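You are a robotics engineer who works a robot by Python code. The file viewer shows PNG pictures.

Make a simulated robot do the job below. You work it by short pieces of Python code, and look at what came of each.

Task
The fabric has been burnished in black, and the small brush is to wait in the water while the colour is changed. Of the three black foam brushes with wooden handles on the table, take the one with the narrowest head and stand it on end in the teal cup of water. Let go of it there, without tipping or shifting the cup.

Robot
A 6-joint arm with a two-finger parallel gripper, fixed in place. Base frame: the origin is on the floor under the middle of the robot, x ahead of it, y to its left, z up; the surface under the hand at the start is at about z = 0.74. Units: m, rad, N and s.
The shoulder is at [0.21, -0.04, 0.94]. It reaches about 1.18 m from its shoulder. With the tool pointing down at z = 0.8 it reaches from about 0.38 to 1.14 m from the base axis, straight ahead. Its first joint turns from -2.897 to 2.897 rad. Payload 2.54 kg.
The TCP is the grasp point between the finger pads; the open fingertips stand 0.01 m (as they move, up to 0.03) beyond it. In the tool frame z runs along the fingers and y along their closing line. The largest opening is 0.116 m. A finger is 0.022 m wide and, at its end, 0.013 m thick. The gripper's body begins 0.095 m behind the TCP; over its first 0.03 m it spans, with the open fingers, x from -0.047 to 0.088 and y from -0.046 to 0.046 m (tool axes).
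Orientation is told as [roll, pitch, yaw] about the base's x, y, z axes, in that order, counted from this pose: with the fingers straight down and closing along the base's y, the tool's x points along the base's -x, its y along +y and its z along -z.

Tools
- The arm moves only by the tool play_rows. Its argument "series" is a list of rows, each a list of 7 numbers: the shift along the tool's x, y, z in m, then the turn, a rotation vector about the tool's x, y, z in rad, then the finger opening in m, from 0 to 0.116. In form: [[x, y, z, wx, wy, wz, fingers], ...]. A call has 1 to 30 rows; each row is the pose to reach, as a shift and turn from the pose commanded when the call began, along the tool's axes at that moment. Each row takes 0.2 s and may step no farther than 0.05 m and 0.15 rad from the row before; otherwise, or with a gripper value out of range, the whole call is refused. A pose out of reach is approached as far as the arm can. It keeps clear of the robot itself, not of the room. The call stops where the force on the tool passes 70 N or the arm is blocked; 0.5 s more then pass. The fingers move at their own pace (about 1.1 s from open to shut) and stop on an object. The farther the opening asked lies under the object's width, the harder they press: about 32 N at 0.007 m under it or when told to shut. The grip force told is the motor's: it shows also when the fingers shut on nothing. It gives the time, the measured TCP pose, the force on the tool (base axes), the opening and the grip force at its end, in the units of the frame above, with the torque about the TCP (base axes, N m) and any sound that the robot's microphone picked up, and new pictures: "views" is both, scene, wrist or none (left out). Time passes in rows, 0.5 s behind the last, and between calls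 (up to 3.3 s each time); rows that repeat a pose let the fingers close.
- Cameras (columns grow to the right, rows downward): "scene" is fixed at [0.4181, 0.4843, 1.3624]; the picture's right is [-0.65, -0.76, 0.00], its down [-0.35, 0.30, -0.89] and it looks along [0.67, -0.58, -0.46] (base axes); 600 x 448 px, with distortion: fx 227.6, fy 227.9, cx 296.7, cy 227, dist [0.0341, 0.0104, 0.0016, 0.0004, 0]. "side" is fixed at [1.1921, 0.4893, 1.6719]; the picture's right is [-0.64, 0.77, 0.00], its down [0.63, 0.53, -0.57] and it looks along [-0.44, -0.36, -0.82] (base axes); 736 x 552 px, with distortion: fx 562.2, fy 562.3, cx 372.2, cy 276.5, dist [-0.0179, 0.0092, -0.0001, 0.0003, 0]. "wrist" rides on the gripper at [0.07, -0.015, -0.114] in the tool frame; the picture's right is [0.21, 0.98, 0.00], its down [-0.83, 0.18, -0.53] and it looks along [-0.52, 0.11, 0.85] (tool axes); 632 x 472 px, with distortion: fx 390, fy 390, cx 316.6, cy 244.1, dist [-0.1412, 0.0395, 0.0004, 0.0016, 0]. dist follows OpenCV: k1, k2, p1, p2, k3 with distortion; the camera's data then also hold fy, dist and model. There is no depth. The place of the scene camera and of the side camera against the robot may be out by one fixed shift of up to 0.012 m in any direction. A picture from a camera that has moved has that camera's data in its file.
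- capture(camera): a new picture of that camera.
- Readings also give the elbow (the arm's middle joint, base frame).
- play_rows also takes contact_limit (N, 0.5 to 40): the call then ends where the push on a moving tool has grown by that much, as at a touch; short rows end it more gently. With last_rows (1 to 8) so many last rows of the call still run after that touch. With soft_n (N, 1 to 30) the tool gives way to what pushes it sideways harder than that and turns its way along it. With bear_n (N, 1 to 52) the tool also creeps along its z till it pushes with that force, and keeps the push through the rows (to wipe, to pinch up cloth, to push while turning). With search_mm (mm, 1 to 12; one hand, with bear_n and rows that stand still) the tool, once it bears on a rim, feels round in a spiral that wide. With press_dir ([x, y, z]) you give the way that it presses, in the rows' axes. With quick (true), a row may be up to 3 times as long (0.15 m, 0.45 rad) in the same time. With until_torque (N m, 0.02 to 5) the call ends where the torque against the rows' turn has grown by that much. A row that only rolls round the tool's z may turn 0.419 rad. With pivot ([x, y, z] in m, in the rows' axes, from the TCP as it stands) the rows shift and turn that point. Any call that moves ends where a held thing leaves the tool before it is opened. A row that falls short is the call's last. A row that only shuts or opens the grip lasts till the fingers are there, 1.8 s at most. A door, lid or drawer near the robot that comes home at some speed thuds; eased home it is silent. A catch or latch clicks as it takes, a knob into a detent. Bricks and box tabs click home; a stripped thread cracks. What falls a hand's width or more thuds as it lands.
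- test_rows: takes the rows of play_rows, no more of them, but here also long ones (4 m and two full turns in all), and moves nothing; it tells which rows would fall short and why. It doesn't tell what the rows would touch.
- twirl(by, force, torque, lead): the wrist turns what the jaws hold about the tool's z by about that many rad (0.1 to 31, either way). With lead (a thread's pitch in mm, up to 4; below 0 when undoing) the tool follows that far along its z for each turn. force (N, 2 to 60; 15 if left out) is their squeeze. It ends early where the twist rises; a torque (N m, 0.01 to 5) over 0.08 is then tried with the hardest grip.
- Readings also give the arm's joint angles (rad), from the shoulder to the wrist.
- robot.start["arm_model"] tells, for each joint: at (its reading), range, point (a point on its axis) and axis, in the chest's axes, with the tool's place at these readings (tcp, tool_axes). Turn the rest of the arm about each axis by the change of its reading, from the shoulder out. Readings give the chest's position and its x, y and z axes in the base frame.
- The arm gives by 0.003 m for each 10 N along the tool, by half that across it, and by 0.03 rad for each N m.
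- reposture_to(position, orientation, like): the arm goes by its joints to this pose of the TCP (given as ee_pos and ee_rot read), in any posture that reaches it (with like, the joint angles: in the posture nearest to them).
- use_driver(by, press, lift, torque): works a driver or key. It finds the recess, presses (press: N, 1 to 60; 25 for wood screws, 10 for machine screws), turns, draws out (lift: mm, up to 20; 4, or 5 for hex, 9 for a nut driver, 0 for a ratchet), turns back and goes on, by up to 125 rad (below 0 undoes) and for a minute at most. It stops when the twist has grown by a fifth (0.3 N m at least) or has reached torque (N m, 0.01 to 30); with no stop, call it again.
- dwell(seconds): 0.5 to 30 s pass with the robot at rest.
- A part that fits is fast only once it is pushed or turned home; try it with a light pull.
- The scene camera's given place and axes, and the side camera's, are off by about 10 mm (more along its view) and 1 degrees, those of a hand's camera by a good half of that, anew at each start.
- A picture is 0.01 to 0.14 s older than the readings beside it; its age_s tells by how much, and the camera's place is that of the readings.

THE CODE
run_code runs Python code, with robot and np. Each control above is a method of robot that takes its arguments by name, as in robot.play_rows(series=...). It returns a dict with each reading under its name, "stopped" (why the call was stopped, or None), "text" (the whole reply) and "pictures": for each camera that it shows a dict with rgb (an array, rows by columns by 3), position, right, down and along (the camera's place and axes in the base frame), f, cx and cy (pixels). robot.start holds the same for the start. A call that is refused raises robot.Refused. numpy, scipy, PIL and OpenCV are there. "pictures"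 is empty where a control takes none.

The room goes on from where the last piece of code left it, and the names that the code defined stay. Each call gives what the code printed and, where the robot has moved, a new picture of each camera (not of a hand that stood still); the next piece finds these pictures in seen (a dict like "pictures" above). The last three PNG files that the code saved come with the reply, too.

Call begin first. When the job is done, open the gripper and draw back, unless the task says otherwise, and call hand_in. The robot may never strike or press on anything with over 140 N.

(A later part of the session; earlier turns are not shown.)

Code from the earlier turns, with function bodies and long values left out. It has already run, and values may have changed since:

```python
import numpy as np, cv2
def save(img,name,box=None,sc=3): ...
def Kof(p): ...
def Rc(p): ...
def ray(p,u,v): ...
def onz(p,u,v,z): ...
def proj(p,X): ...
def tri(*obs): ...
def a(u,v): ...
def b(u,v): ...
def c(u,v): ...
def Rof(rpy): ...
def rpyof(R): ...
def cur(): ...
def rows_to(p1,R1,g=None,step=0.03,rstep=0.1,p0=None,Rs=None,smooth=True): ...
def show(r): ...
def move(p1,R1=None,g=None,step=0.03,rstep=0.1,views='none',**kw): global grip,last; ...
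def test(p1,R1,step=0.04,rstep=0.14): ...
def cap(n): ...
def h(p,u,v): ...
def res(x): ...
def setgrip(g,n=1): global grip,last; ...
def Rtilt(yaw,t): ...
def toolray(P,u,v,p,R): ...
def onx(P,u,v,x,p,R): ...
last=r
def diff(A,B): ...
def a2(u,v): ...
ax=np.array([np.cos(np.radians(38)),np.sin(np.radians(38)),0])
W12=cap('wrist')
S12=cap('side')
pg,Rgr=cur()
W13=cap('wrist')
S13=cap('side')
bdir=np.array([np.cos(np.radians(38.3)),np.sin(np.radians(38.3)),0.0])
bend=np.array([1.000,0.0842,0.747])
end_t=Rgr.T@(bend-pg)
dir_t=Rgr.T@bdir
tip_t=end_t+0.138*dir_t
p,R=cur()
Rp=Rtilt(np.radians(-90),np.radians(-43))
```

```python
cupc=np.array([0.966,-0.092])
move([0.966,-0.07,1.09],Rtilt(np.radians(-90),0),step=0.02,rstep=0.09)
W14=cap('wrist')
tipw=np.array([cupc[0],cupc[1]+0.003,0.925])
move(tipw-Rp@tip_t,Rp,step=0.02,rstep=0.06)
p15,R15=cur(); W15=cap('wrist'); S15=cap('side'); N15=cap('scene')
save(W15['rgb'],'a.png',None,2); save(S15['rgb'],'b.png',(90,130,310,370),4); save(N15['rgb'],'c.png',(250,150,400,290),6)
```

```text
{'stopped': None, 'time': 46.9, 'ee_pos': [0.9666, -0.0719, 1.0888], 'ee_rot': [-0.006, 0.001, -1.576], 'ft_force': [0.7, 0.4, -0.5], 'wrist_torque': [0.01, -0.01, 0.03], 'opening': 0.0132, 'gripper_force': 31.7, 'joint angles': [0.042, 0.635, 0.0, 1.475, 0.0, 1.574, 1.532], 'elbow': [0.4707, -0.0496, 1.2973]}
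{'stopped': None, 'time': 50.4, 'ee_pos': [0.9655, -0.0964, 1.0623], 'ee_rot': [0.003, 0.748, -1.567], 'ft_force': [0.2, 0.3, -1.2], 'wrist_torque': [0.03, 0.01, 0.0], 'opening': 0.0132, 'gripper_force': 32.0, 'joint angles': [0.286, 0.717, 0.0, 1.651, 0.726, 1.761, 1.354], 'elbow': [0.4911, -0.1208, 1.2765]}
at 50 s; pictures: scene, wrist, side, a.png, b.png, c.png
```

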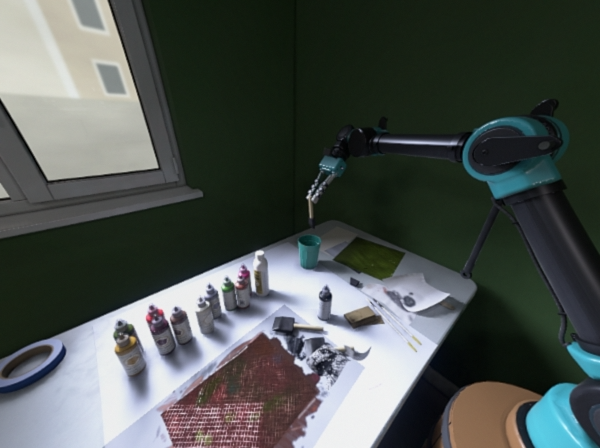

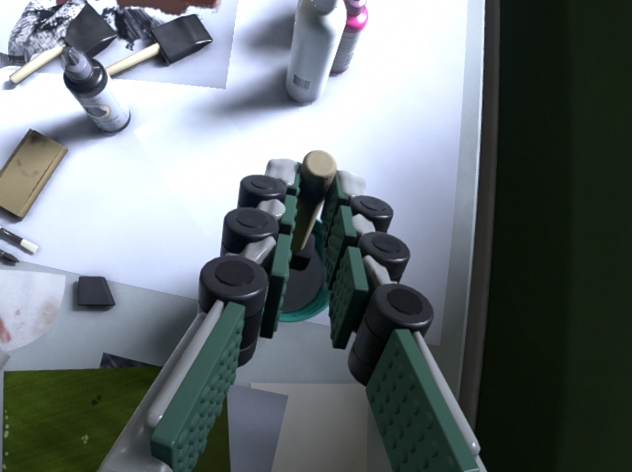

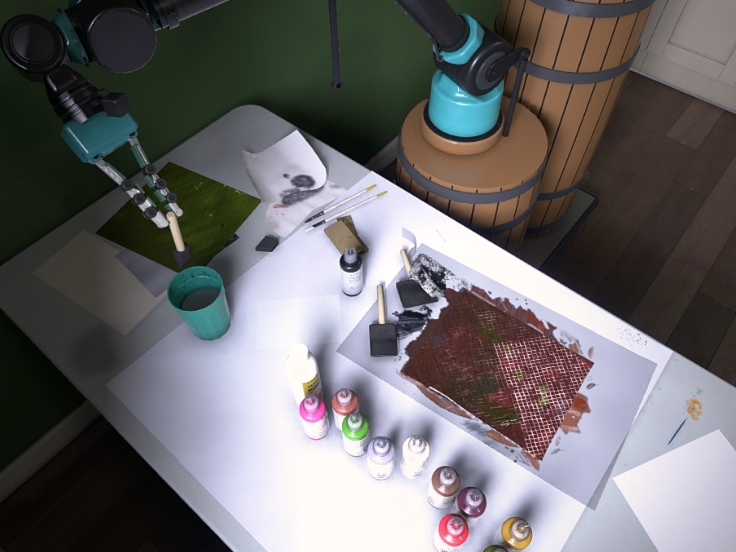

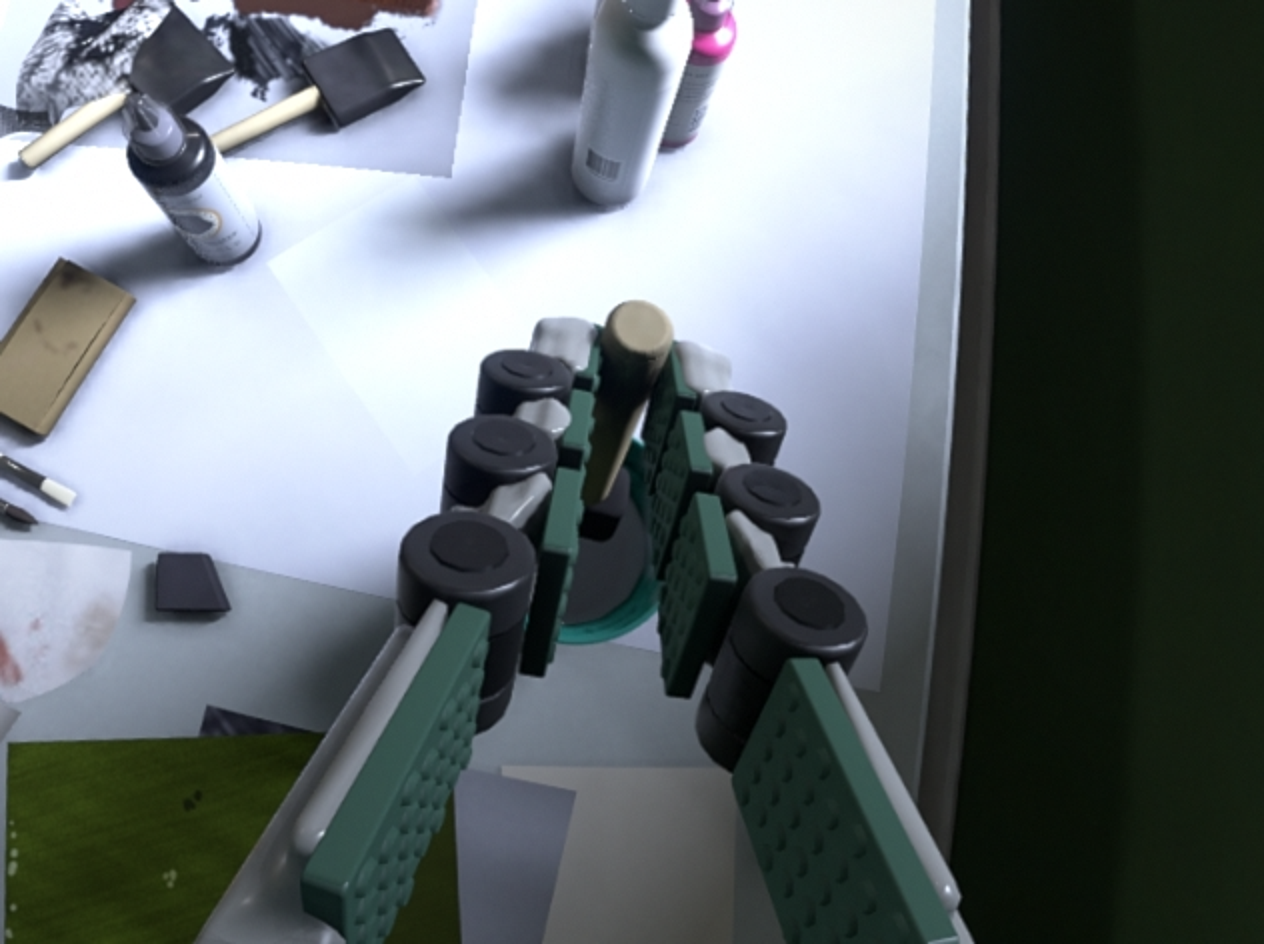

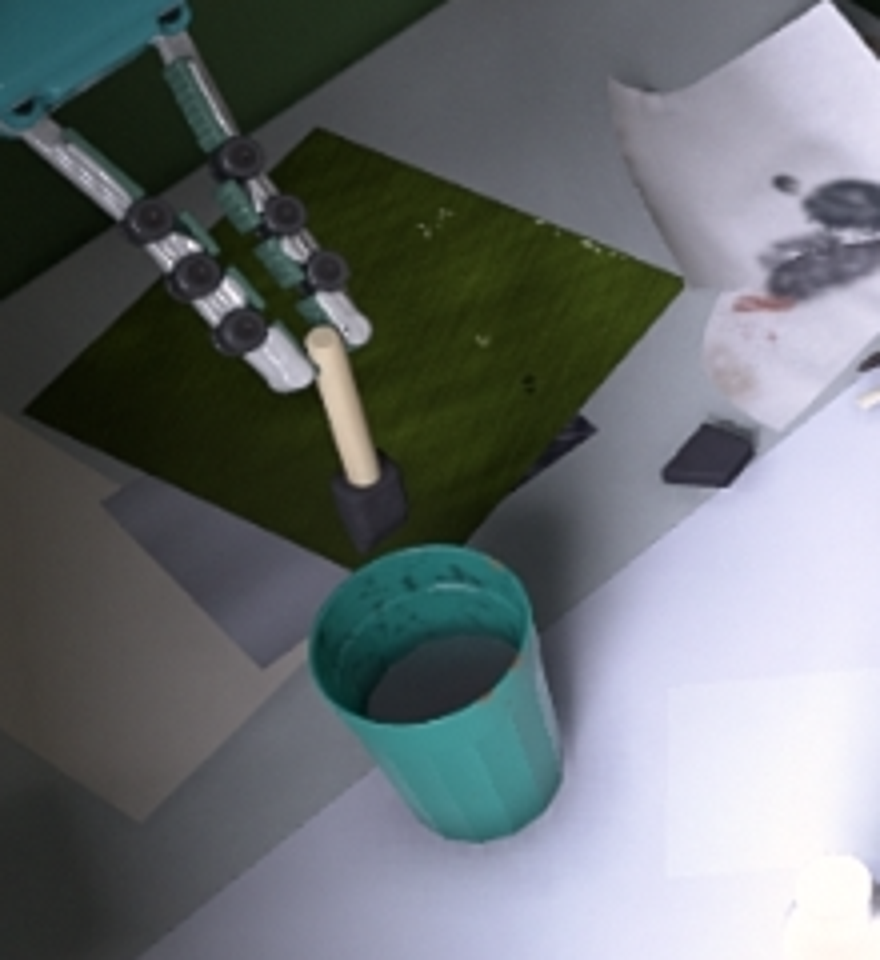

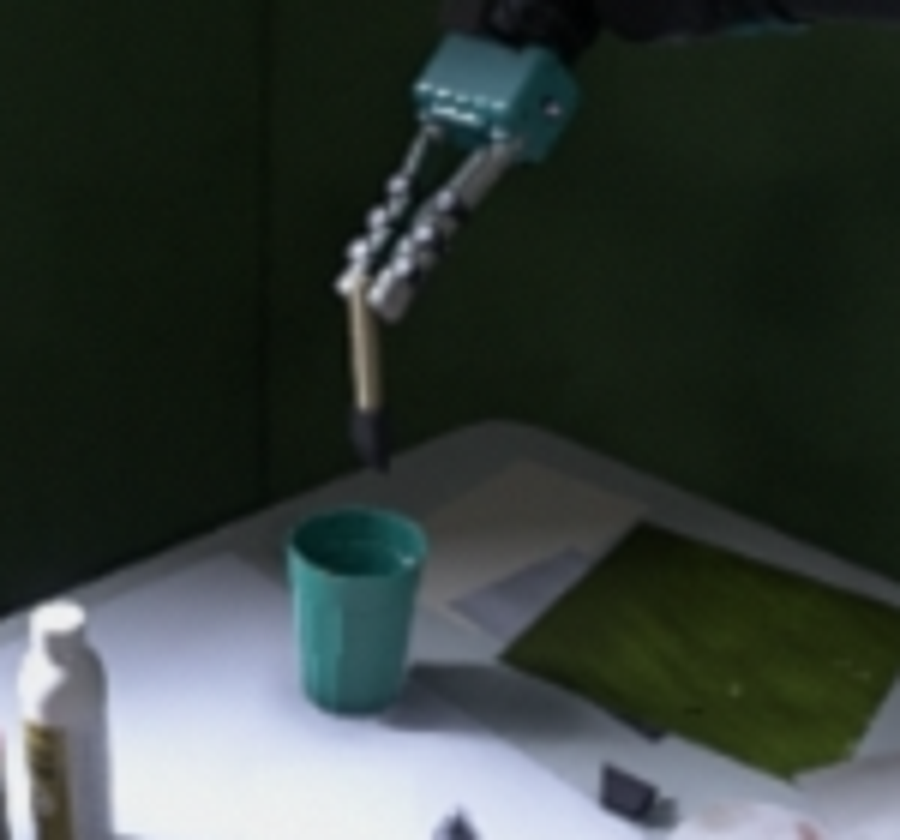

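```python
def a3(P,u,v): return (P,90+u/4-.37,130+v/4-.37)
def b3(P,u,v): return (P,250+u/6-.42,150+v/6-.42)
tipX=tri(a3(S15,385,535),b3(N15,376,468)); topX=tri(a3(S15,321,340),b3(N15,357,272)); neckX=tri(a3(S15,364,478),b3(N15,368,408))
rimX=tri(a3(S15,421,635),b3(N15,358,541))
print(tipX,topX,neckX,rimX)
print('tip-rim',tipX[0]-rimX[0],'top-rim',topX[0]-rimX[0])
print('model tip-rim',p15+R15@tip_t-[.966,-.092,.865],'top',p15+R15@end_t-[.966,-.092,.865])
for uv in [(565,643),(600,641),(635,629),(657,612),(640,440)]:
    X=onz(*h(W15,*uv),.865); print(X,np.hypot(*(X[:2]-cupc)))
print('paper corner',onz(*h(W15,451,176),.741),onz(*h(W15,879,690),.741))
print(proj(W15,[p15+R15@tip_t,p15+R15@end_t])*2)
```

```text
(array([ 0.9763, -0.0802,  0.9441]), [0.0001, 0.0001]) (array([ 0.9767, -0.0567,  1.0829]), [0.002, 0.002]) (array([ 0.9775, -0.0721,  0.9896]), [0.0002, 0.0002]) (array([ 0.9834, -0.0722,  0.8881]), [0.0006, 0.0006])
tip-rim [-0.0071 -0.008   0.056 ] top-rim [-0.0066  0.0154  0.1948]
model tip-rim [0.0005 0.0025 0.0613] top [-0.0004  0.0202  0.1981]
[ 0.9733 -0.1272  0.865 ] 0.03598060974223746
[ 0.9876 -0.1241  0.865 ] 0.03867217169082365
[ 1.0014 -0.1168  0.865 ] 0.043215258815787645
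[ 1.0096 -0.1083  0.865 ] 0.04649104541779131
[ 0.9906 -0.036   0.865 ] 0.06118690847284694
paper corner [0.8582 0.1443 0.741 ] [ 1.1747 -0.1283  0.741 ]
[[574.6678 534.1744]
 [645.056  348.954 ]]
at 50 s; pictures: none, as the robot has not moved
```

```python
p,R=cur()
move(p+np.array([0.007,0.009,-0.075]),Rp,step=0.01,contact_limit=2.5)
p16,R16=cur(); W16=cap('wrist'); S16=cap('side'); N16=cap('scene')
save(W16['rgb'],'a.png',None,2); save(S16['rgb'],'b.png',(90,130,310,370),4); save(N16['rgb'],'c.png',(250,150,400,290),6)
```

```text
{'stopped': None, 'time': 54.0, 'ee_pos': [0.9723, -0.0873, 0.9881], 'ee_rot': [0.003, 0.748, -1.567], 'ft_force': [0.2, 1.1, -0.6], 'wrist_torque': [0.0, -0.02, -0.03], 'opening': 0.0132, 'gripper_force': 31.6, 'joint angles': [0.272, 0.757, 0.0, 1.813, 0.73, 1.752, 1.367], 'elbow': [0.5057, -0.1221, 1.263]}
at 54 s; pictures: scene, wrist, side, a.png, b.png, c.png
```

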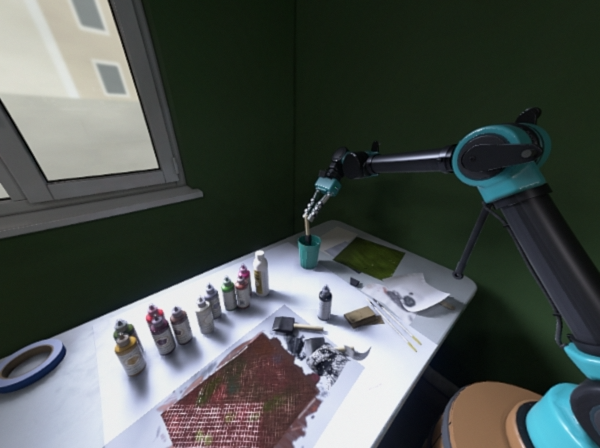

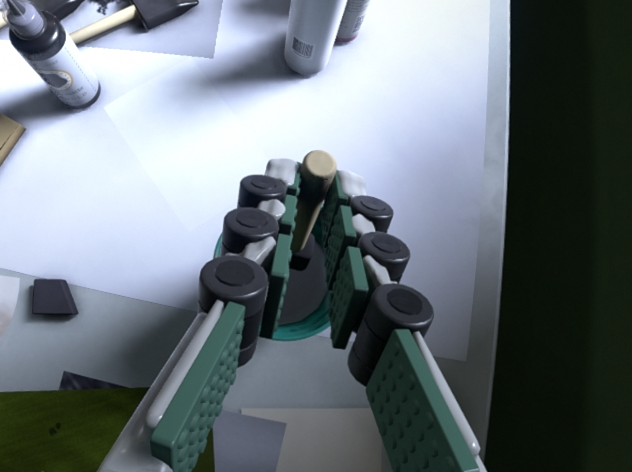

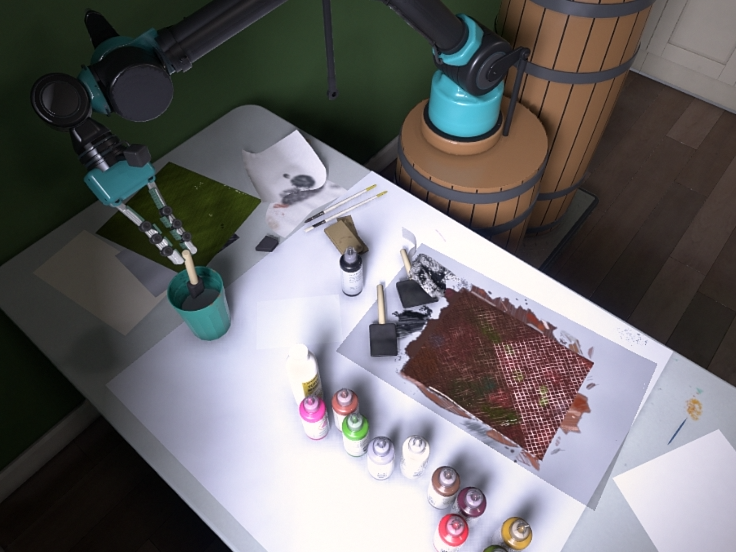

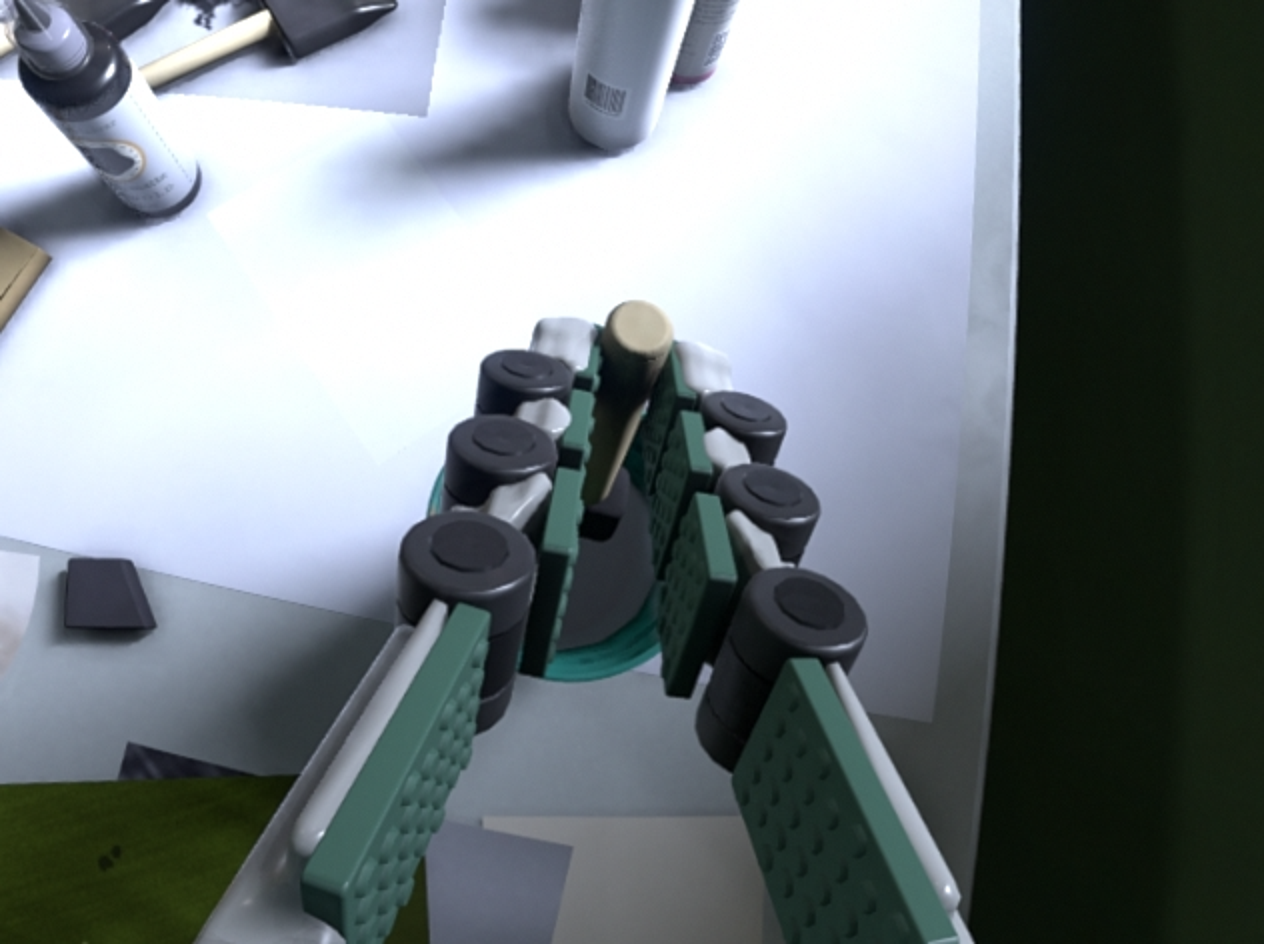

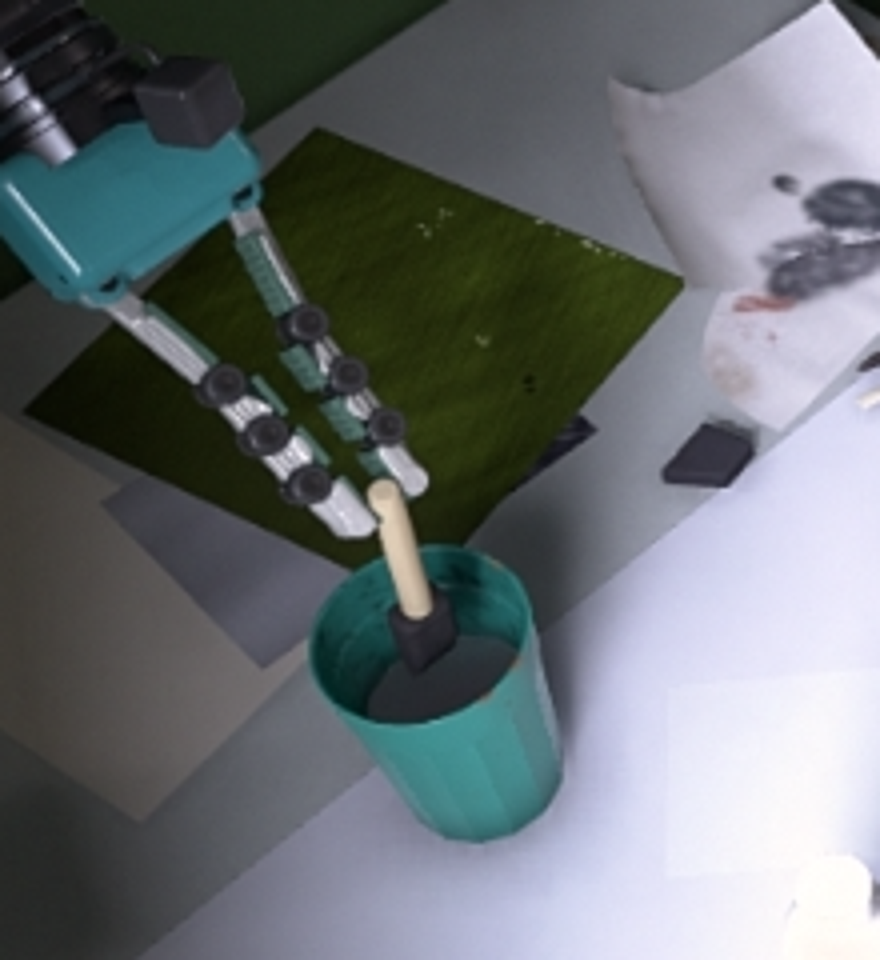

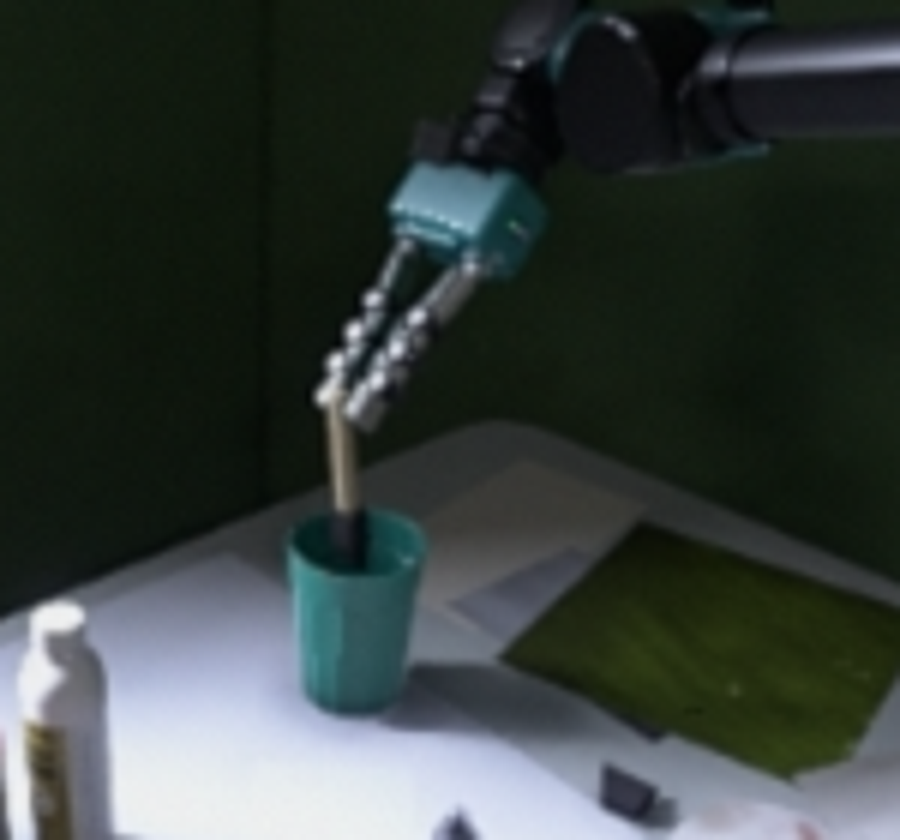

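```python
p,R=cur()
move([p[0],p[1],0.908],R,step=0.004,contact_limit=1.8)
p17,R17=cur(); W17=cap('wrist'); S17=cap('side'); N17=cap('scene')
save(W17['rgb'],'a.png',None,2); save(S17['rgb'],'b.png',(130,210,260,350),7); save(N17['rgb'],'c.png',(270,190,360,280),10)
```

```text
{'stopped': None, 'time': 58.5, 'ee_pos': [0.9732, -0.0853, 0.9068], 'ee_rot': [0.004, 0.749, -1.567], 'ft_force': [0.5, 0.2, 0.0], 'wrist_torque': [0.03, 0.03, -0.02], 'opening': 0.0132, 'gripper_force': 32.0, 'joint angles': [0.271, 0.824, 0.0, 1.97, 0.73, 1.751, 1.367], 'elbow': [0.5251, -0.132, 1.24]}
at 58 s; pictures: scene, wrist, side, a.png, b.png, c.png
```

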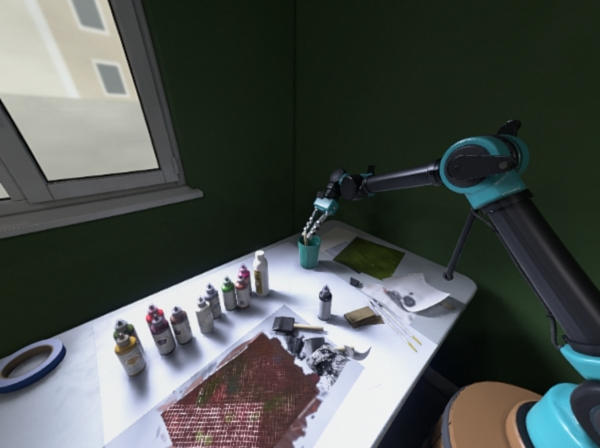

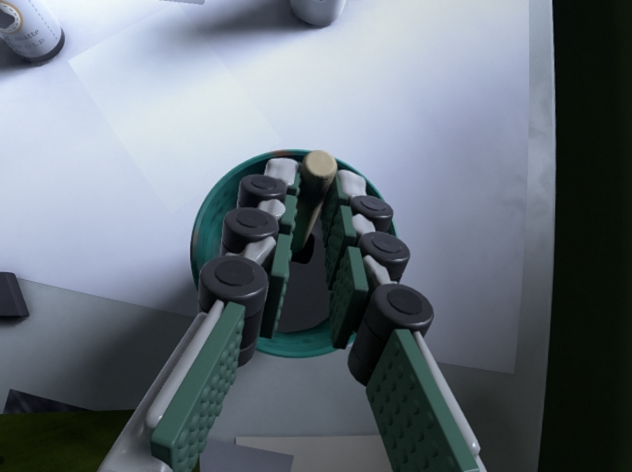

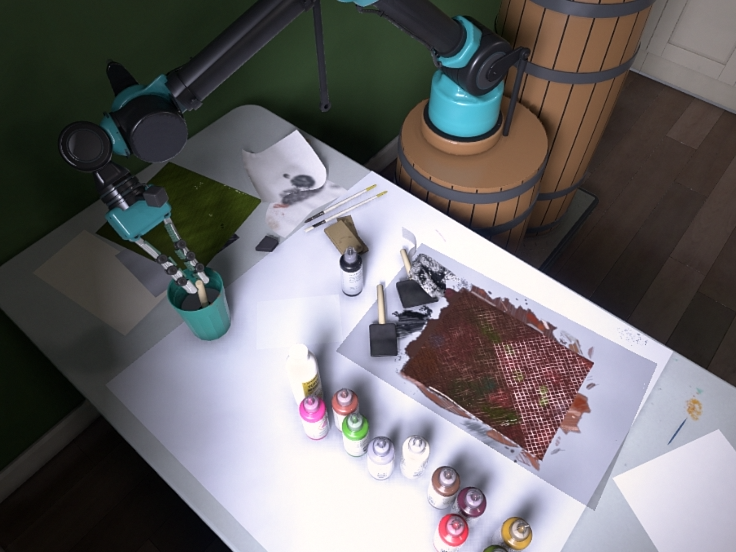

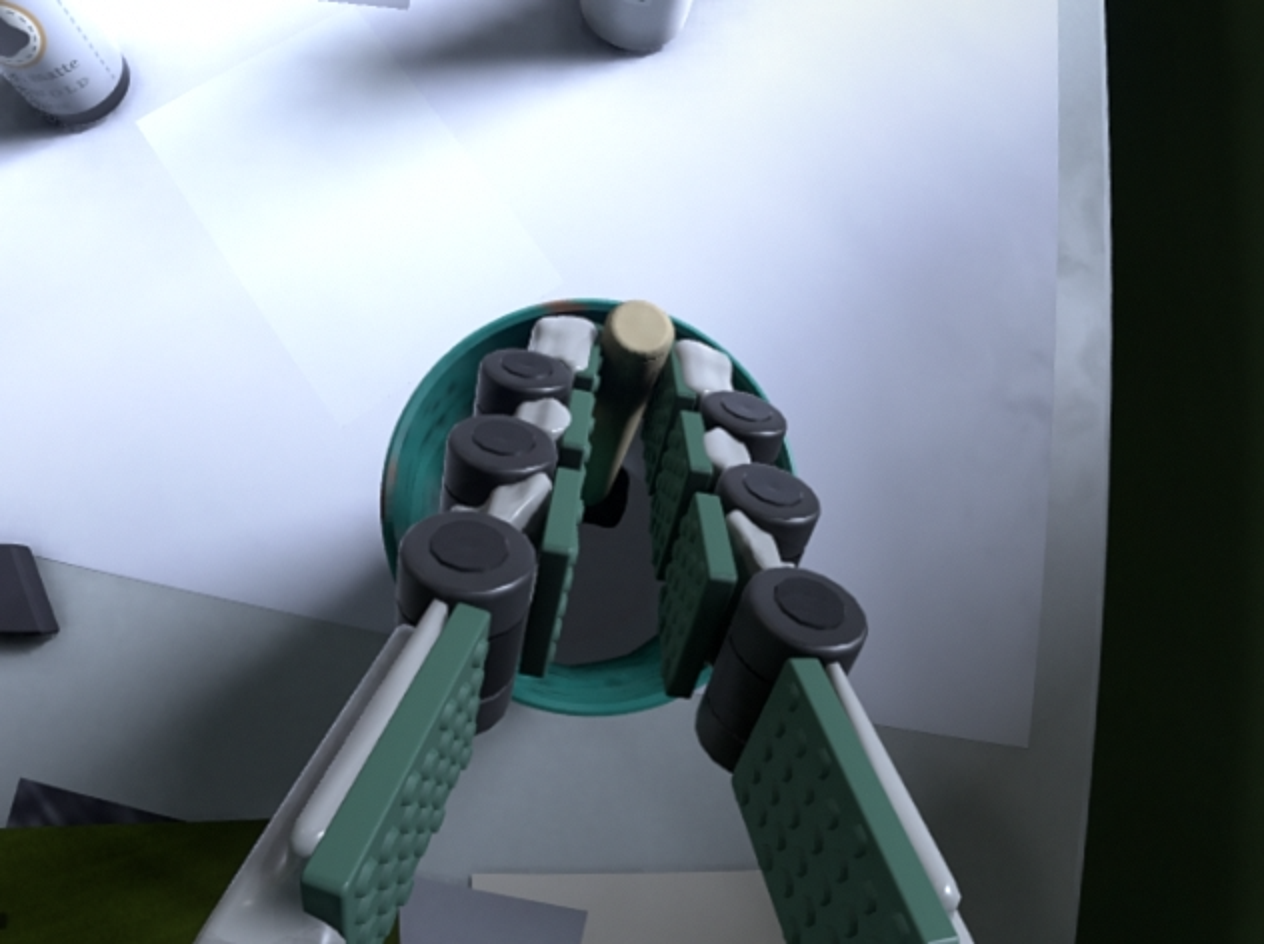

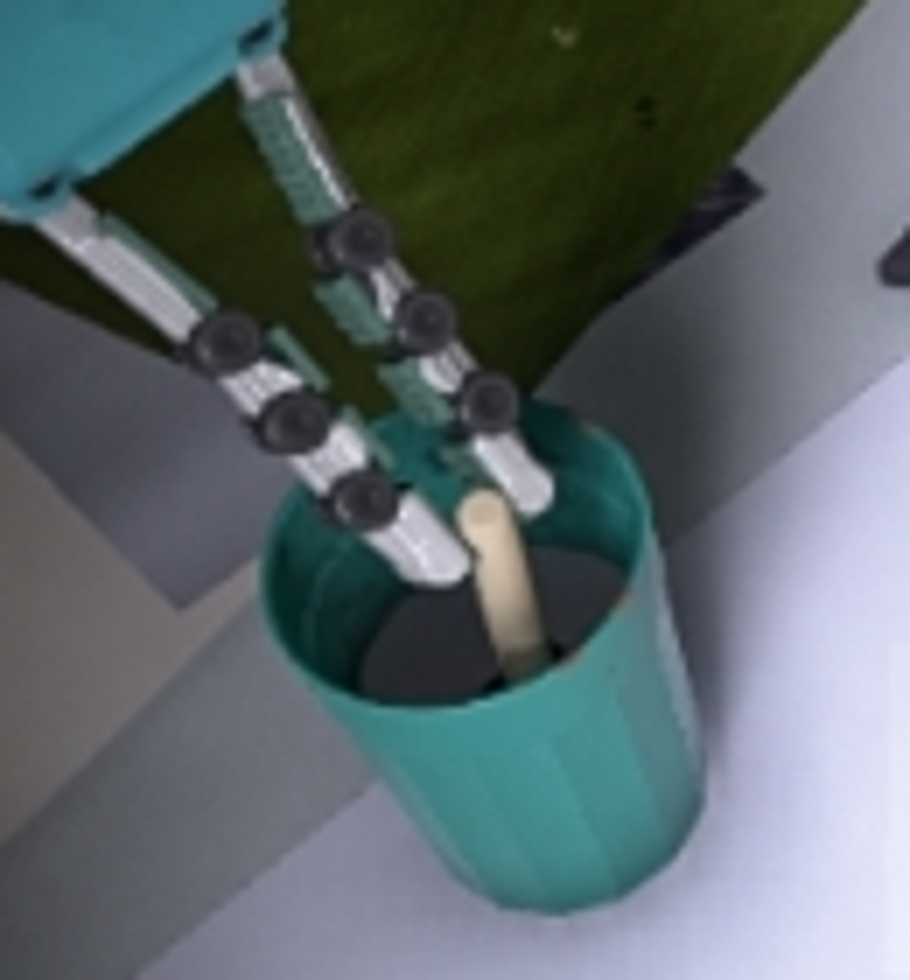

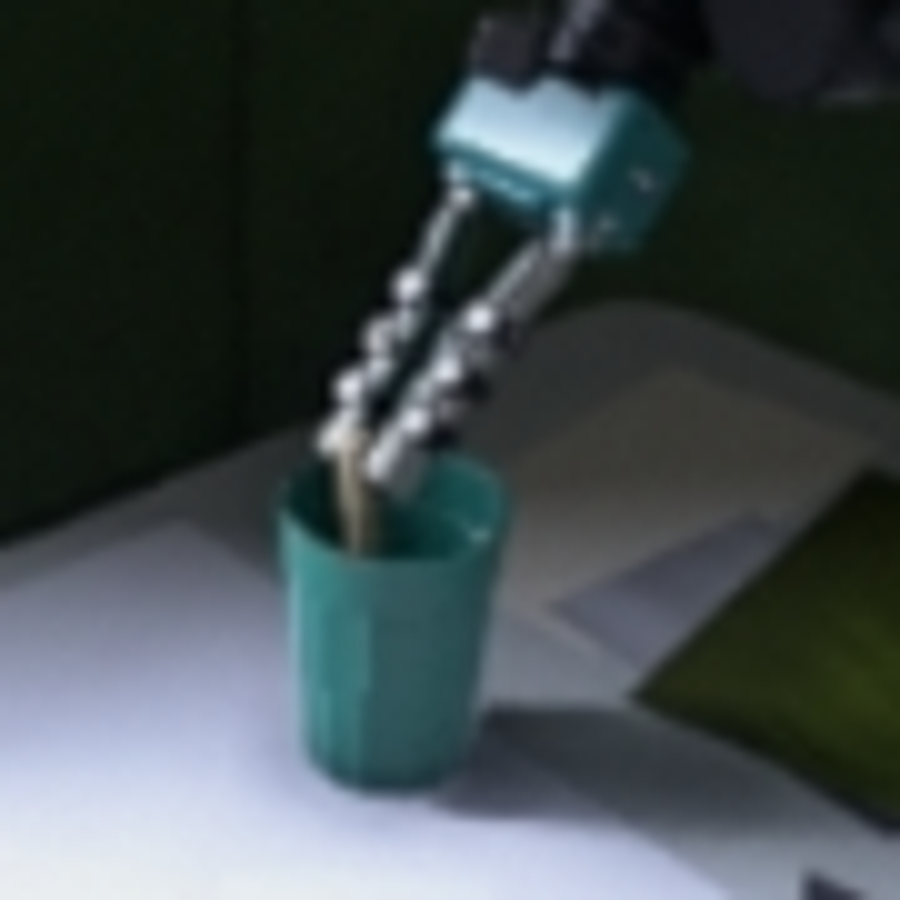

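```python
p,R=cur()
move([p[0],p[1]-0.002,0.895],R,step=0.002,contact_limit=1.5)
if not last['stopped']:
    p,R=cur()
    move([p[0],p[1],0.875],R,step=0.0008,contact_limit=1.2)
r=robot.dwell(seconds=0.6); last=r; show(r)
p18,R18=cur(); W18=cap('wrist'); S18=cap('side'); N18=cap('scene')
print('tip',p18+R18@tip_t)
save(W18['rgb'],'a.png',None,2); save(S18['rgb'],'b.png',(130,210,260,350),7); save(N18['rgb'],'c.png',(270,190,360,280),10)
```

```text
{'stopped': None, 'time': 60.2, 'ee_pos': [0.9733, -0.0877, 0.8964], 'ee_rot': [0.003, 0.748, -1.568], 'ft_force': [0.6, -0.4, 0.6], 'wrist_torque': [-0.03, -0.01, -0.03], 'opening': 0.0132, 'gripper_force': 32.0, 'joint angles': [0.274, 0.836, 0.0, 1.991, 0.728, 1.752, 1.365], 'elbow': [0.5287, -0.1291, 1.2356]}
{'stopped': "stopped in row 15: the force on the tool changed by as much as was asked; the commanded pose now lies on the row's line, as far along as the tool got", 'time': 63.8, 'ee_pos': [0.9728, -0.087, 0.8869], 'ee_rot': [0.003, 0.748, -1.568], 'ft_force': [0.5, 0.4, 0.0], 'wrist_torque': [0.06, 0.01, 0.04], 'opening': 0.0132, 'gripper_force': 32.0, 'joint angles': [0.274, 0.845, 0.0, 2.009, 0.728, 1.752, 1.365], 'elbow': [0.5312, -0.1328, 1.2327]}
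["stopped in row 15: the force on the tool changed by as much as was asked; the commanded pose now lies on the row's line, as far along as the tool got"]
{'stopped': None, 'time': 64.3, 'ee_pos': [0.9728, -0.087, 0.8869], 'ee_rot': [0.003, 0.748, -1.568], 'ft_force': [-0.6, 0.5, 0.2], 'wrist_torque': [0.02, 0.02, -0.02], 'opening': 0.0132, 'gripper_force': 31.6, 'joint angles': [0.274, 0.845, 0.0, 2.009, 0.728, 1.752, 1.365], 'elbow': [0.5312, -0.1328, 1.2327]}
['mean force: [-0.13, 0.03, 0.0]']
tip [ 0.9738 -0.0801  0.7509]
at 64 s; pictures: scene, wrist, side, a.png, b.png, c.png
```

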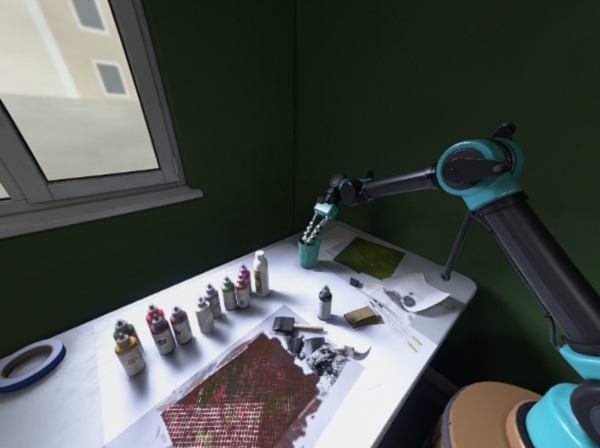

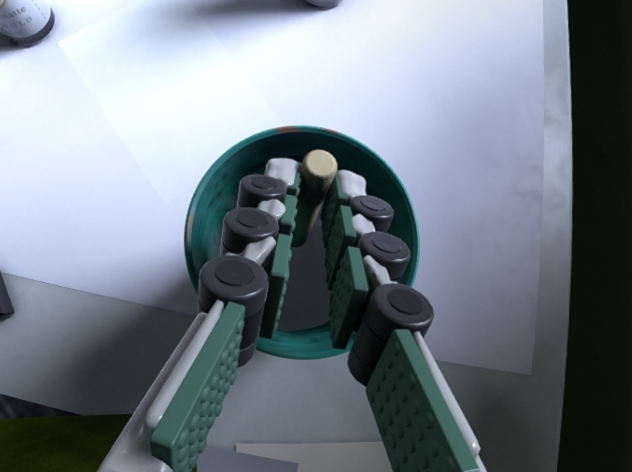

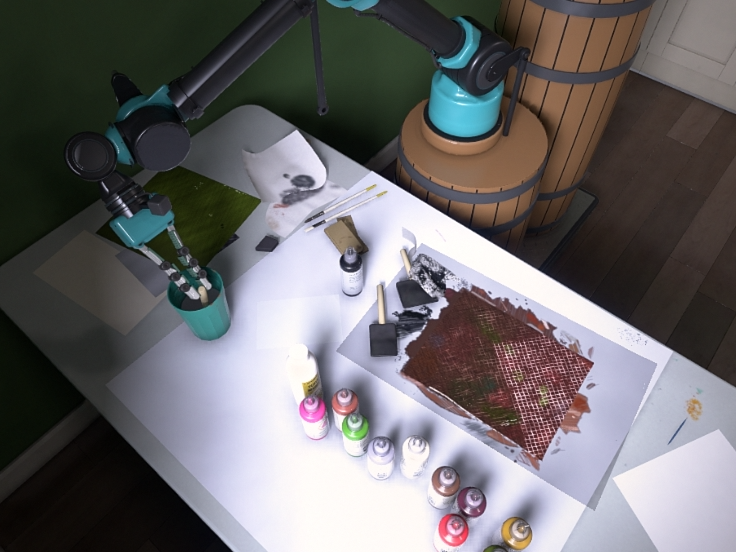

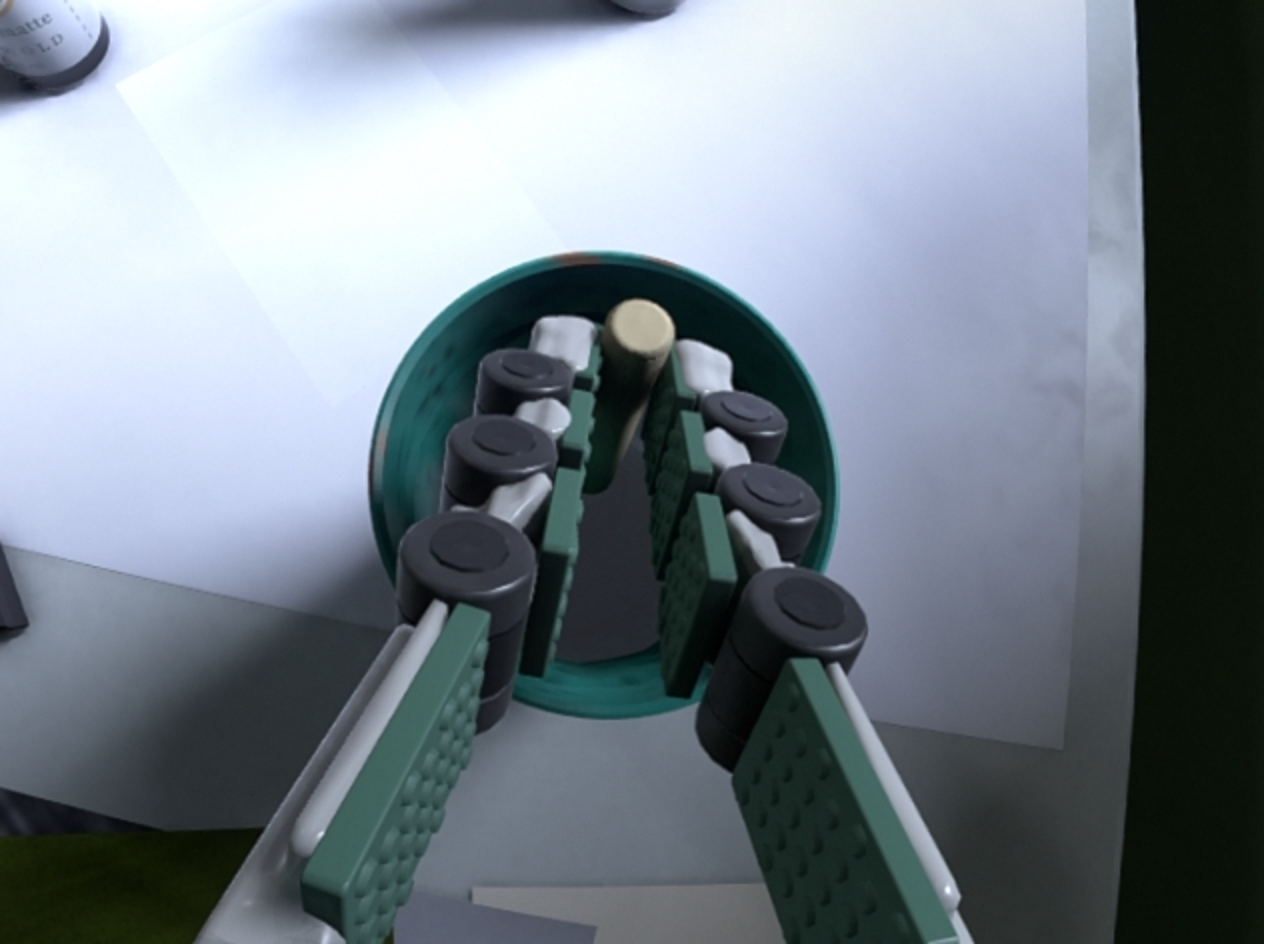

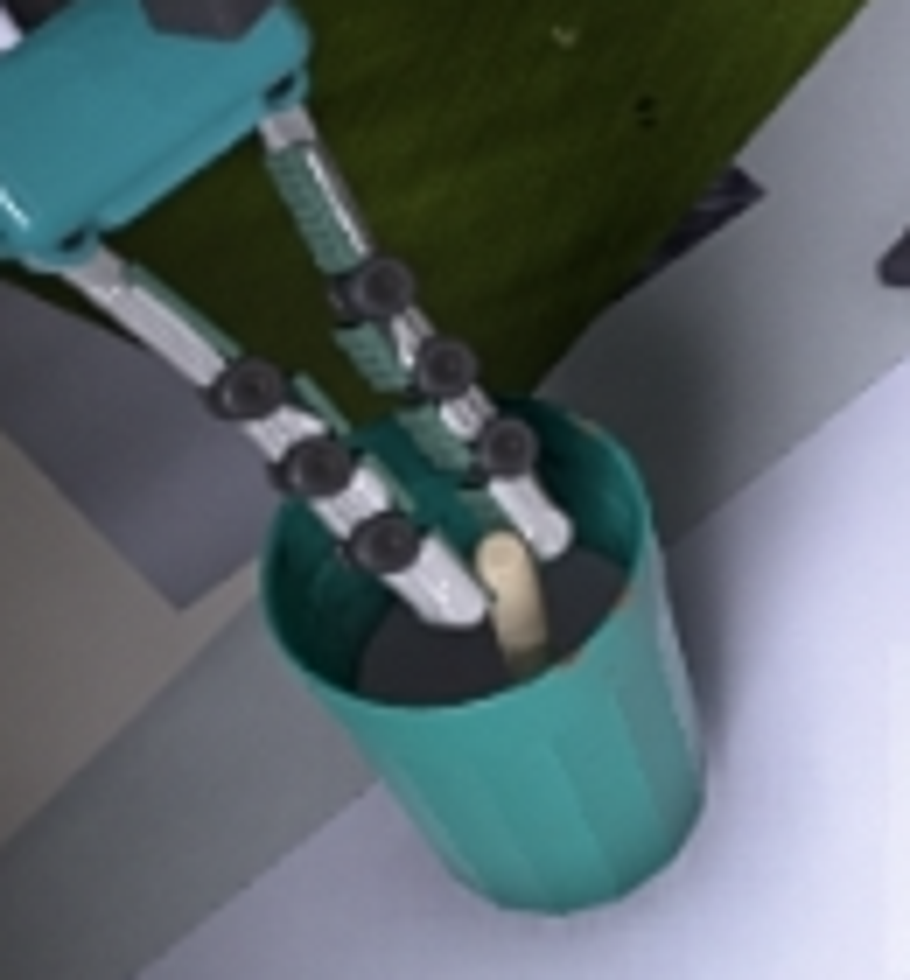

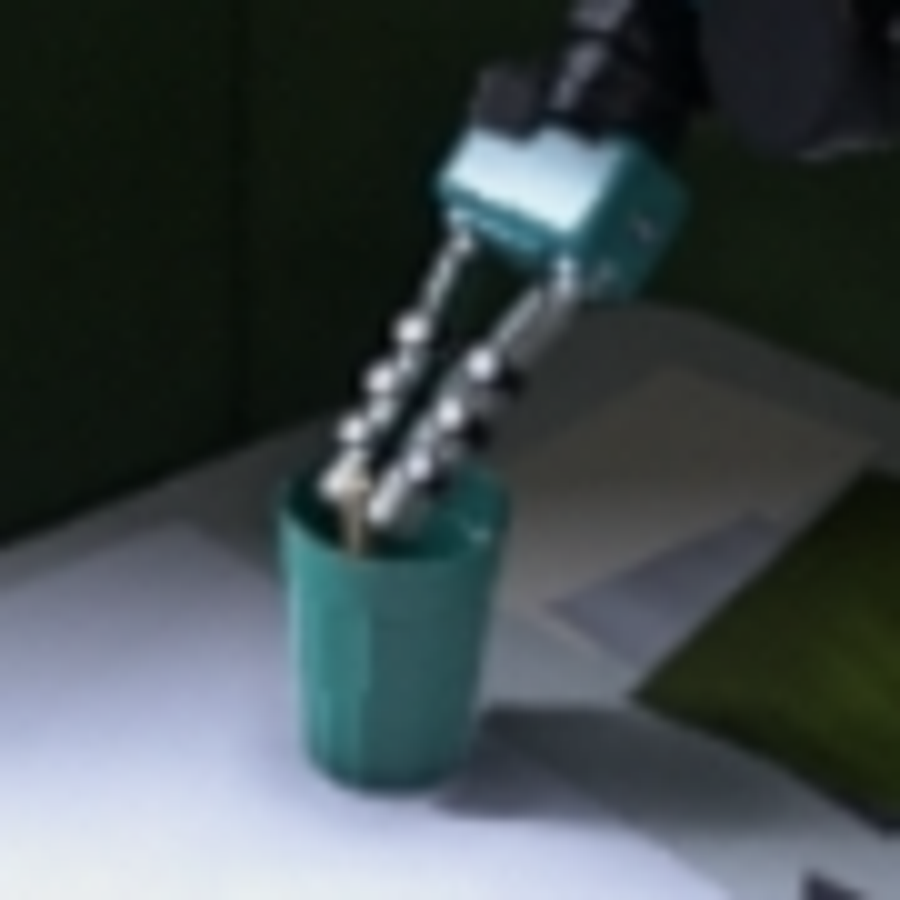

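```python
p,R=cur()
move([p[0],p[1],p[2]-0.008],R,step=0.0005,contact_limit=1.8)
r=robot.dwell(seconds=0.6); last=r; show(r)
p19,R19=cur(); W19=cap('wrist'); S19=cap('side')
print('tip',p19+R19@tip_t)
save(np.hstack([W17['rgb'][110:290,240:400],W18['rgb'][110:290,240:400],W19['rgb'][110:290,240:400]]),'a.png',None,3.5); save(S19['rgb'],'b.png',(130,210,260,350),7)
```

```text
{'stopped': "stopped in row 2: the force on the tool changed by as much as was asked; the commanded pose now lies on the row's line, as far along as the tool got", 'time': 65.3, 'ee_pos': [0.9728, -0.0868, 0.8868], 'ee_rot': [0.003, 0.748, -1.568], 'ft_force': [-0.4, 0.2, -0.3], 'wrist_torque': [0.03, -0.01, 0.0], 'opening': 0.0132, 'gripper_force': 32.4, 'joint angles': [0.274, 0.845, 0.0, 2.009, 0.728, 1.752, 1.365], 'elbow': [0.5312, -0.1328, 1.2327]}
["stopped in row 2: the force on the tool changed by as much as was asked; the commanded pose now lies on the row's line, as far along as the tool got"]
{'stopped': None, 'time': 65.9, 'ee_pos': [0.9728, -0.0868, 0.8868], 'ee_rot': [0.003, 0.748, -1.568], 'ft_force': [-0.4, -0.1, -0.1], 'wrist_torque': [-0.02, -0.01, 0.02], 'opening': 0.0132, 'gripper_force': 31.4, 'joint angles': [0.274, 0.845, 0.0, 2.009, 0.728, 1.752, 1.365], 'elbow': [0.5312, -0.1328, 1.2327]}
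['mean force: [0.06, -0.04, 0.24]']
tip [ 0.9738 -0.0799  0.7508]
at 66 s; pictures: scene, wrist, side, a.png, b.png
```

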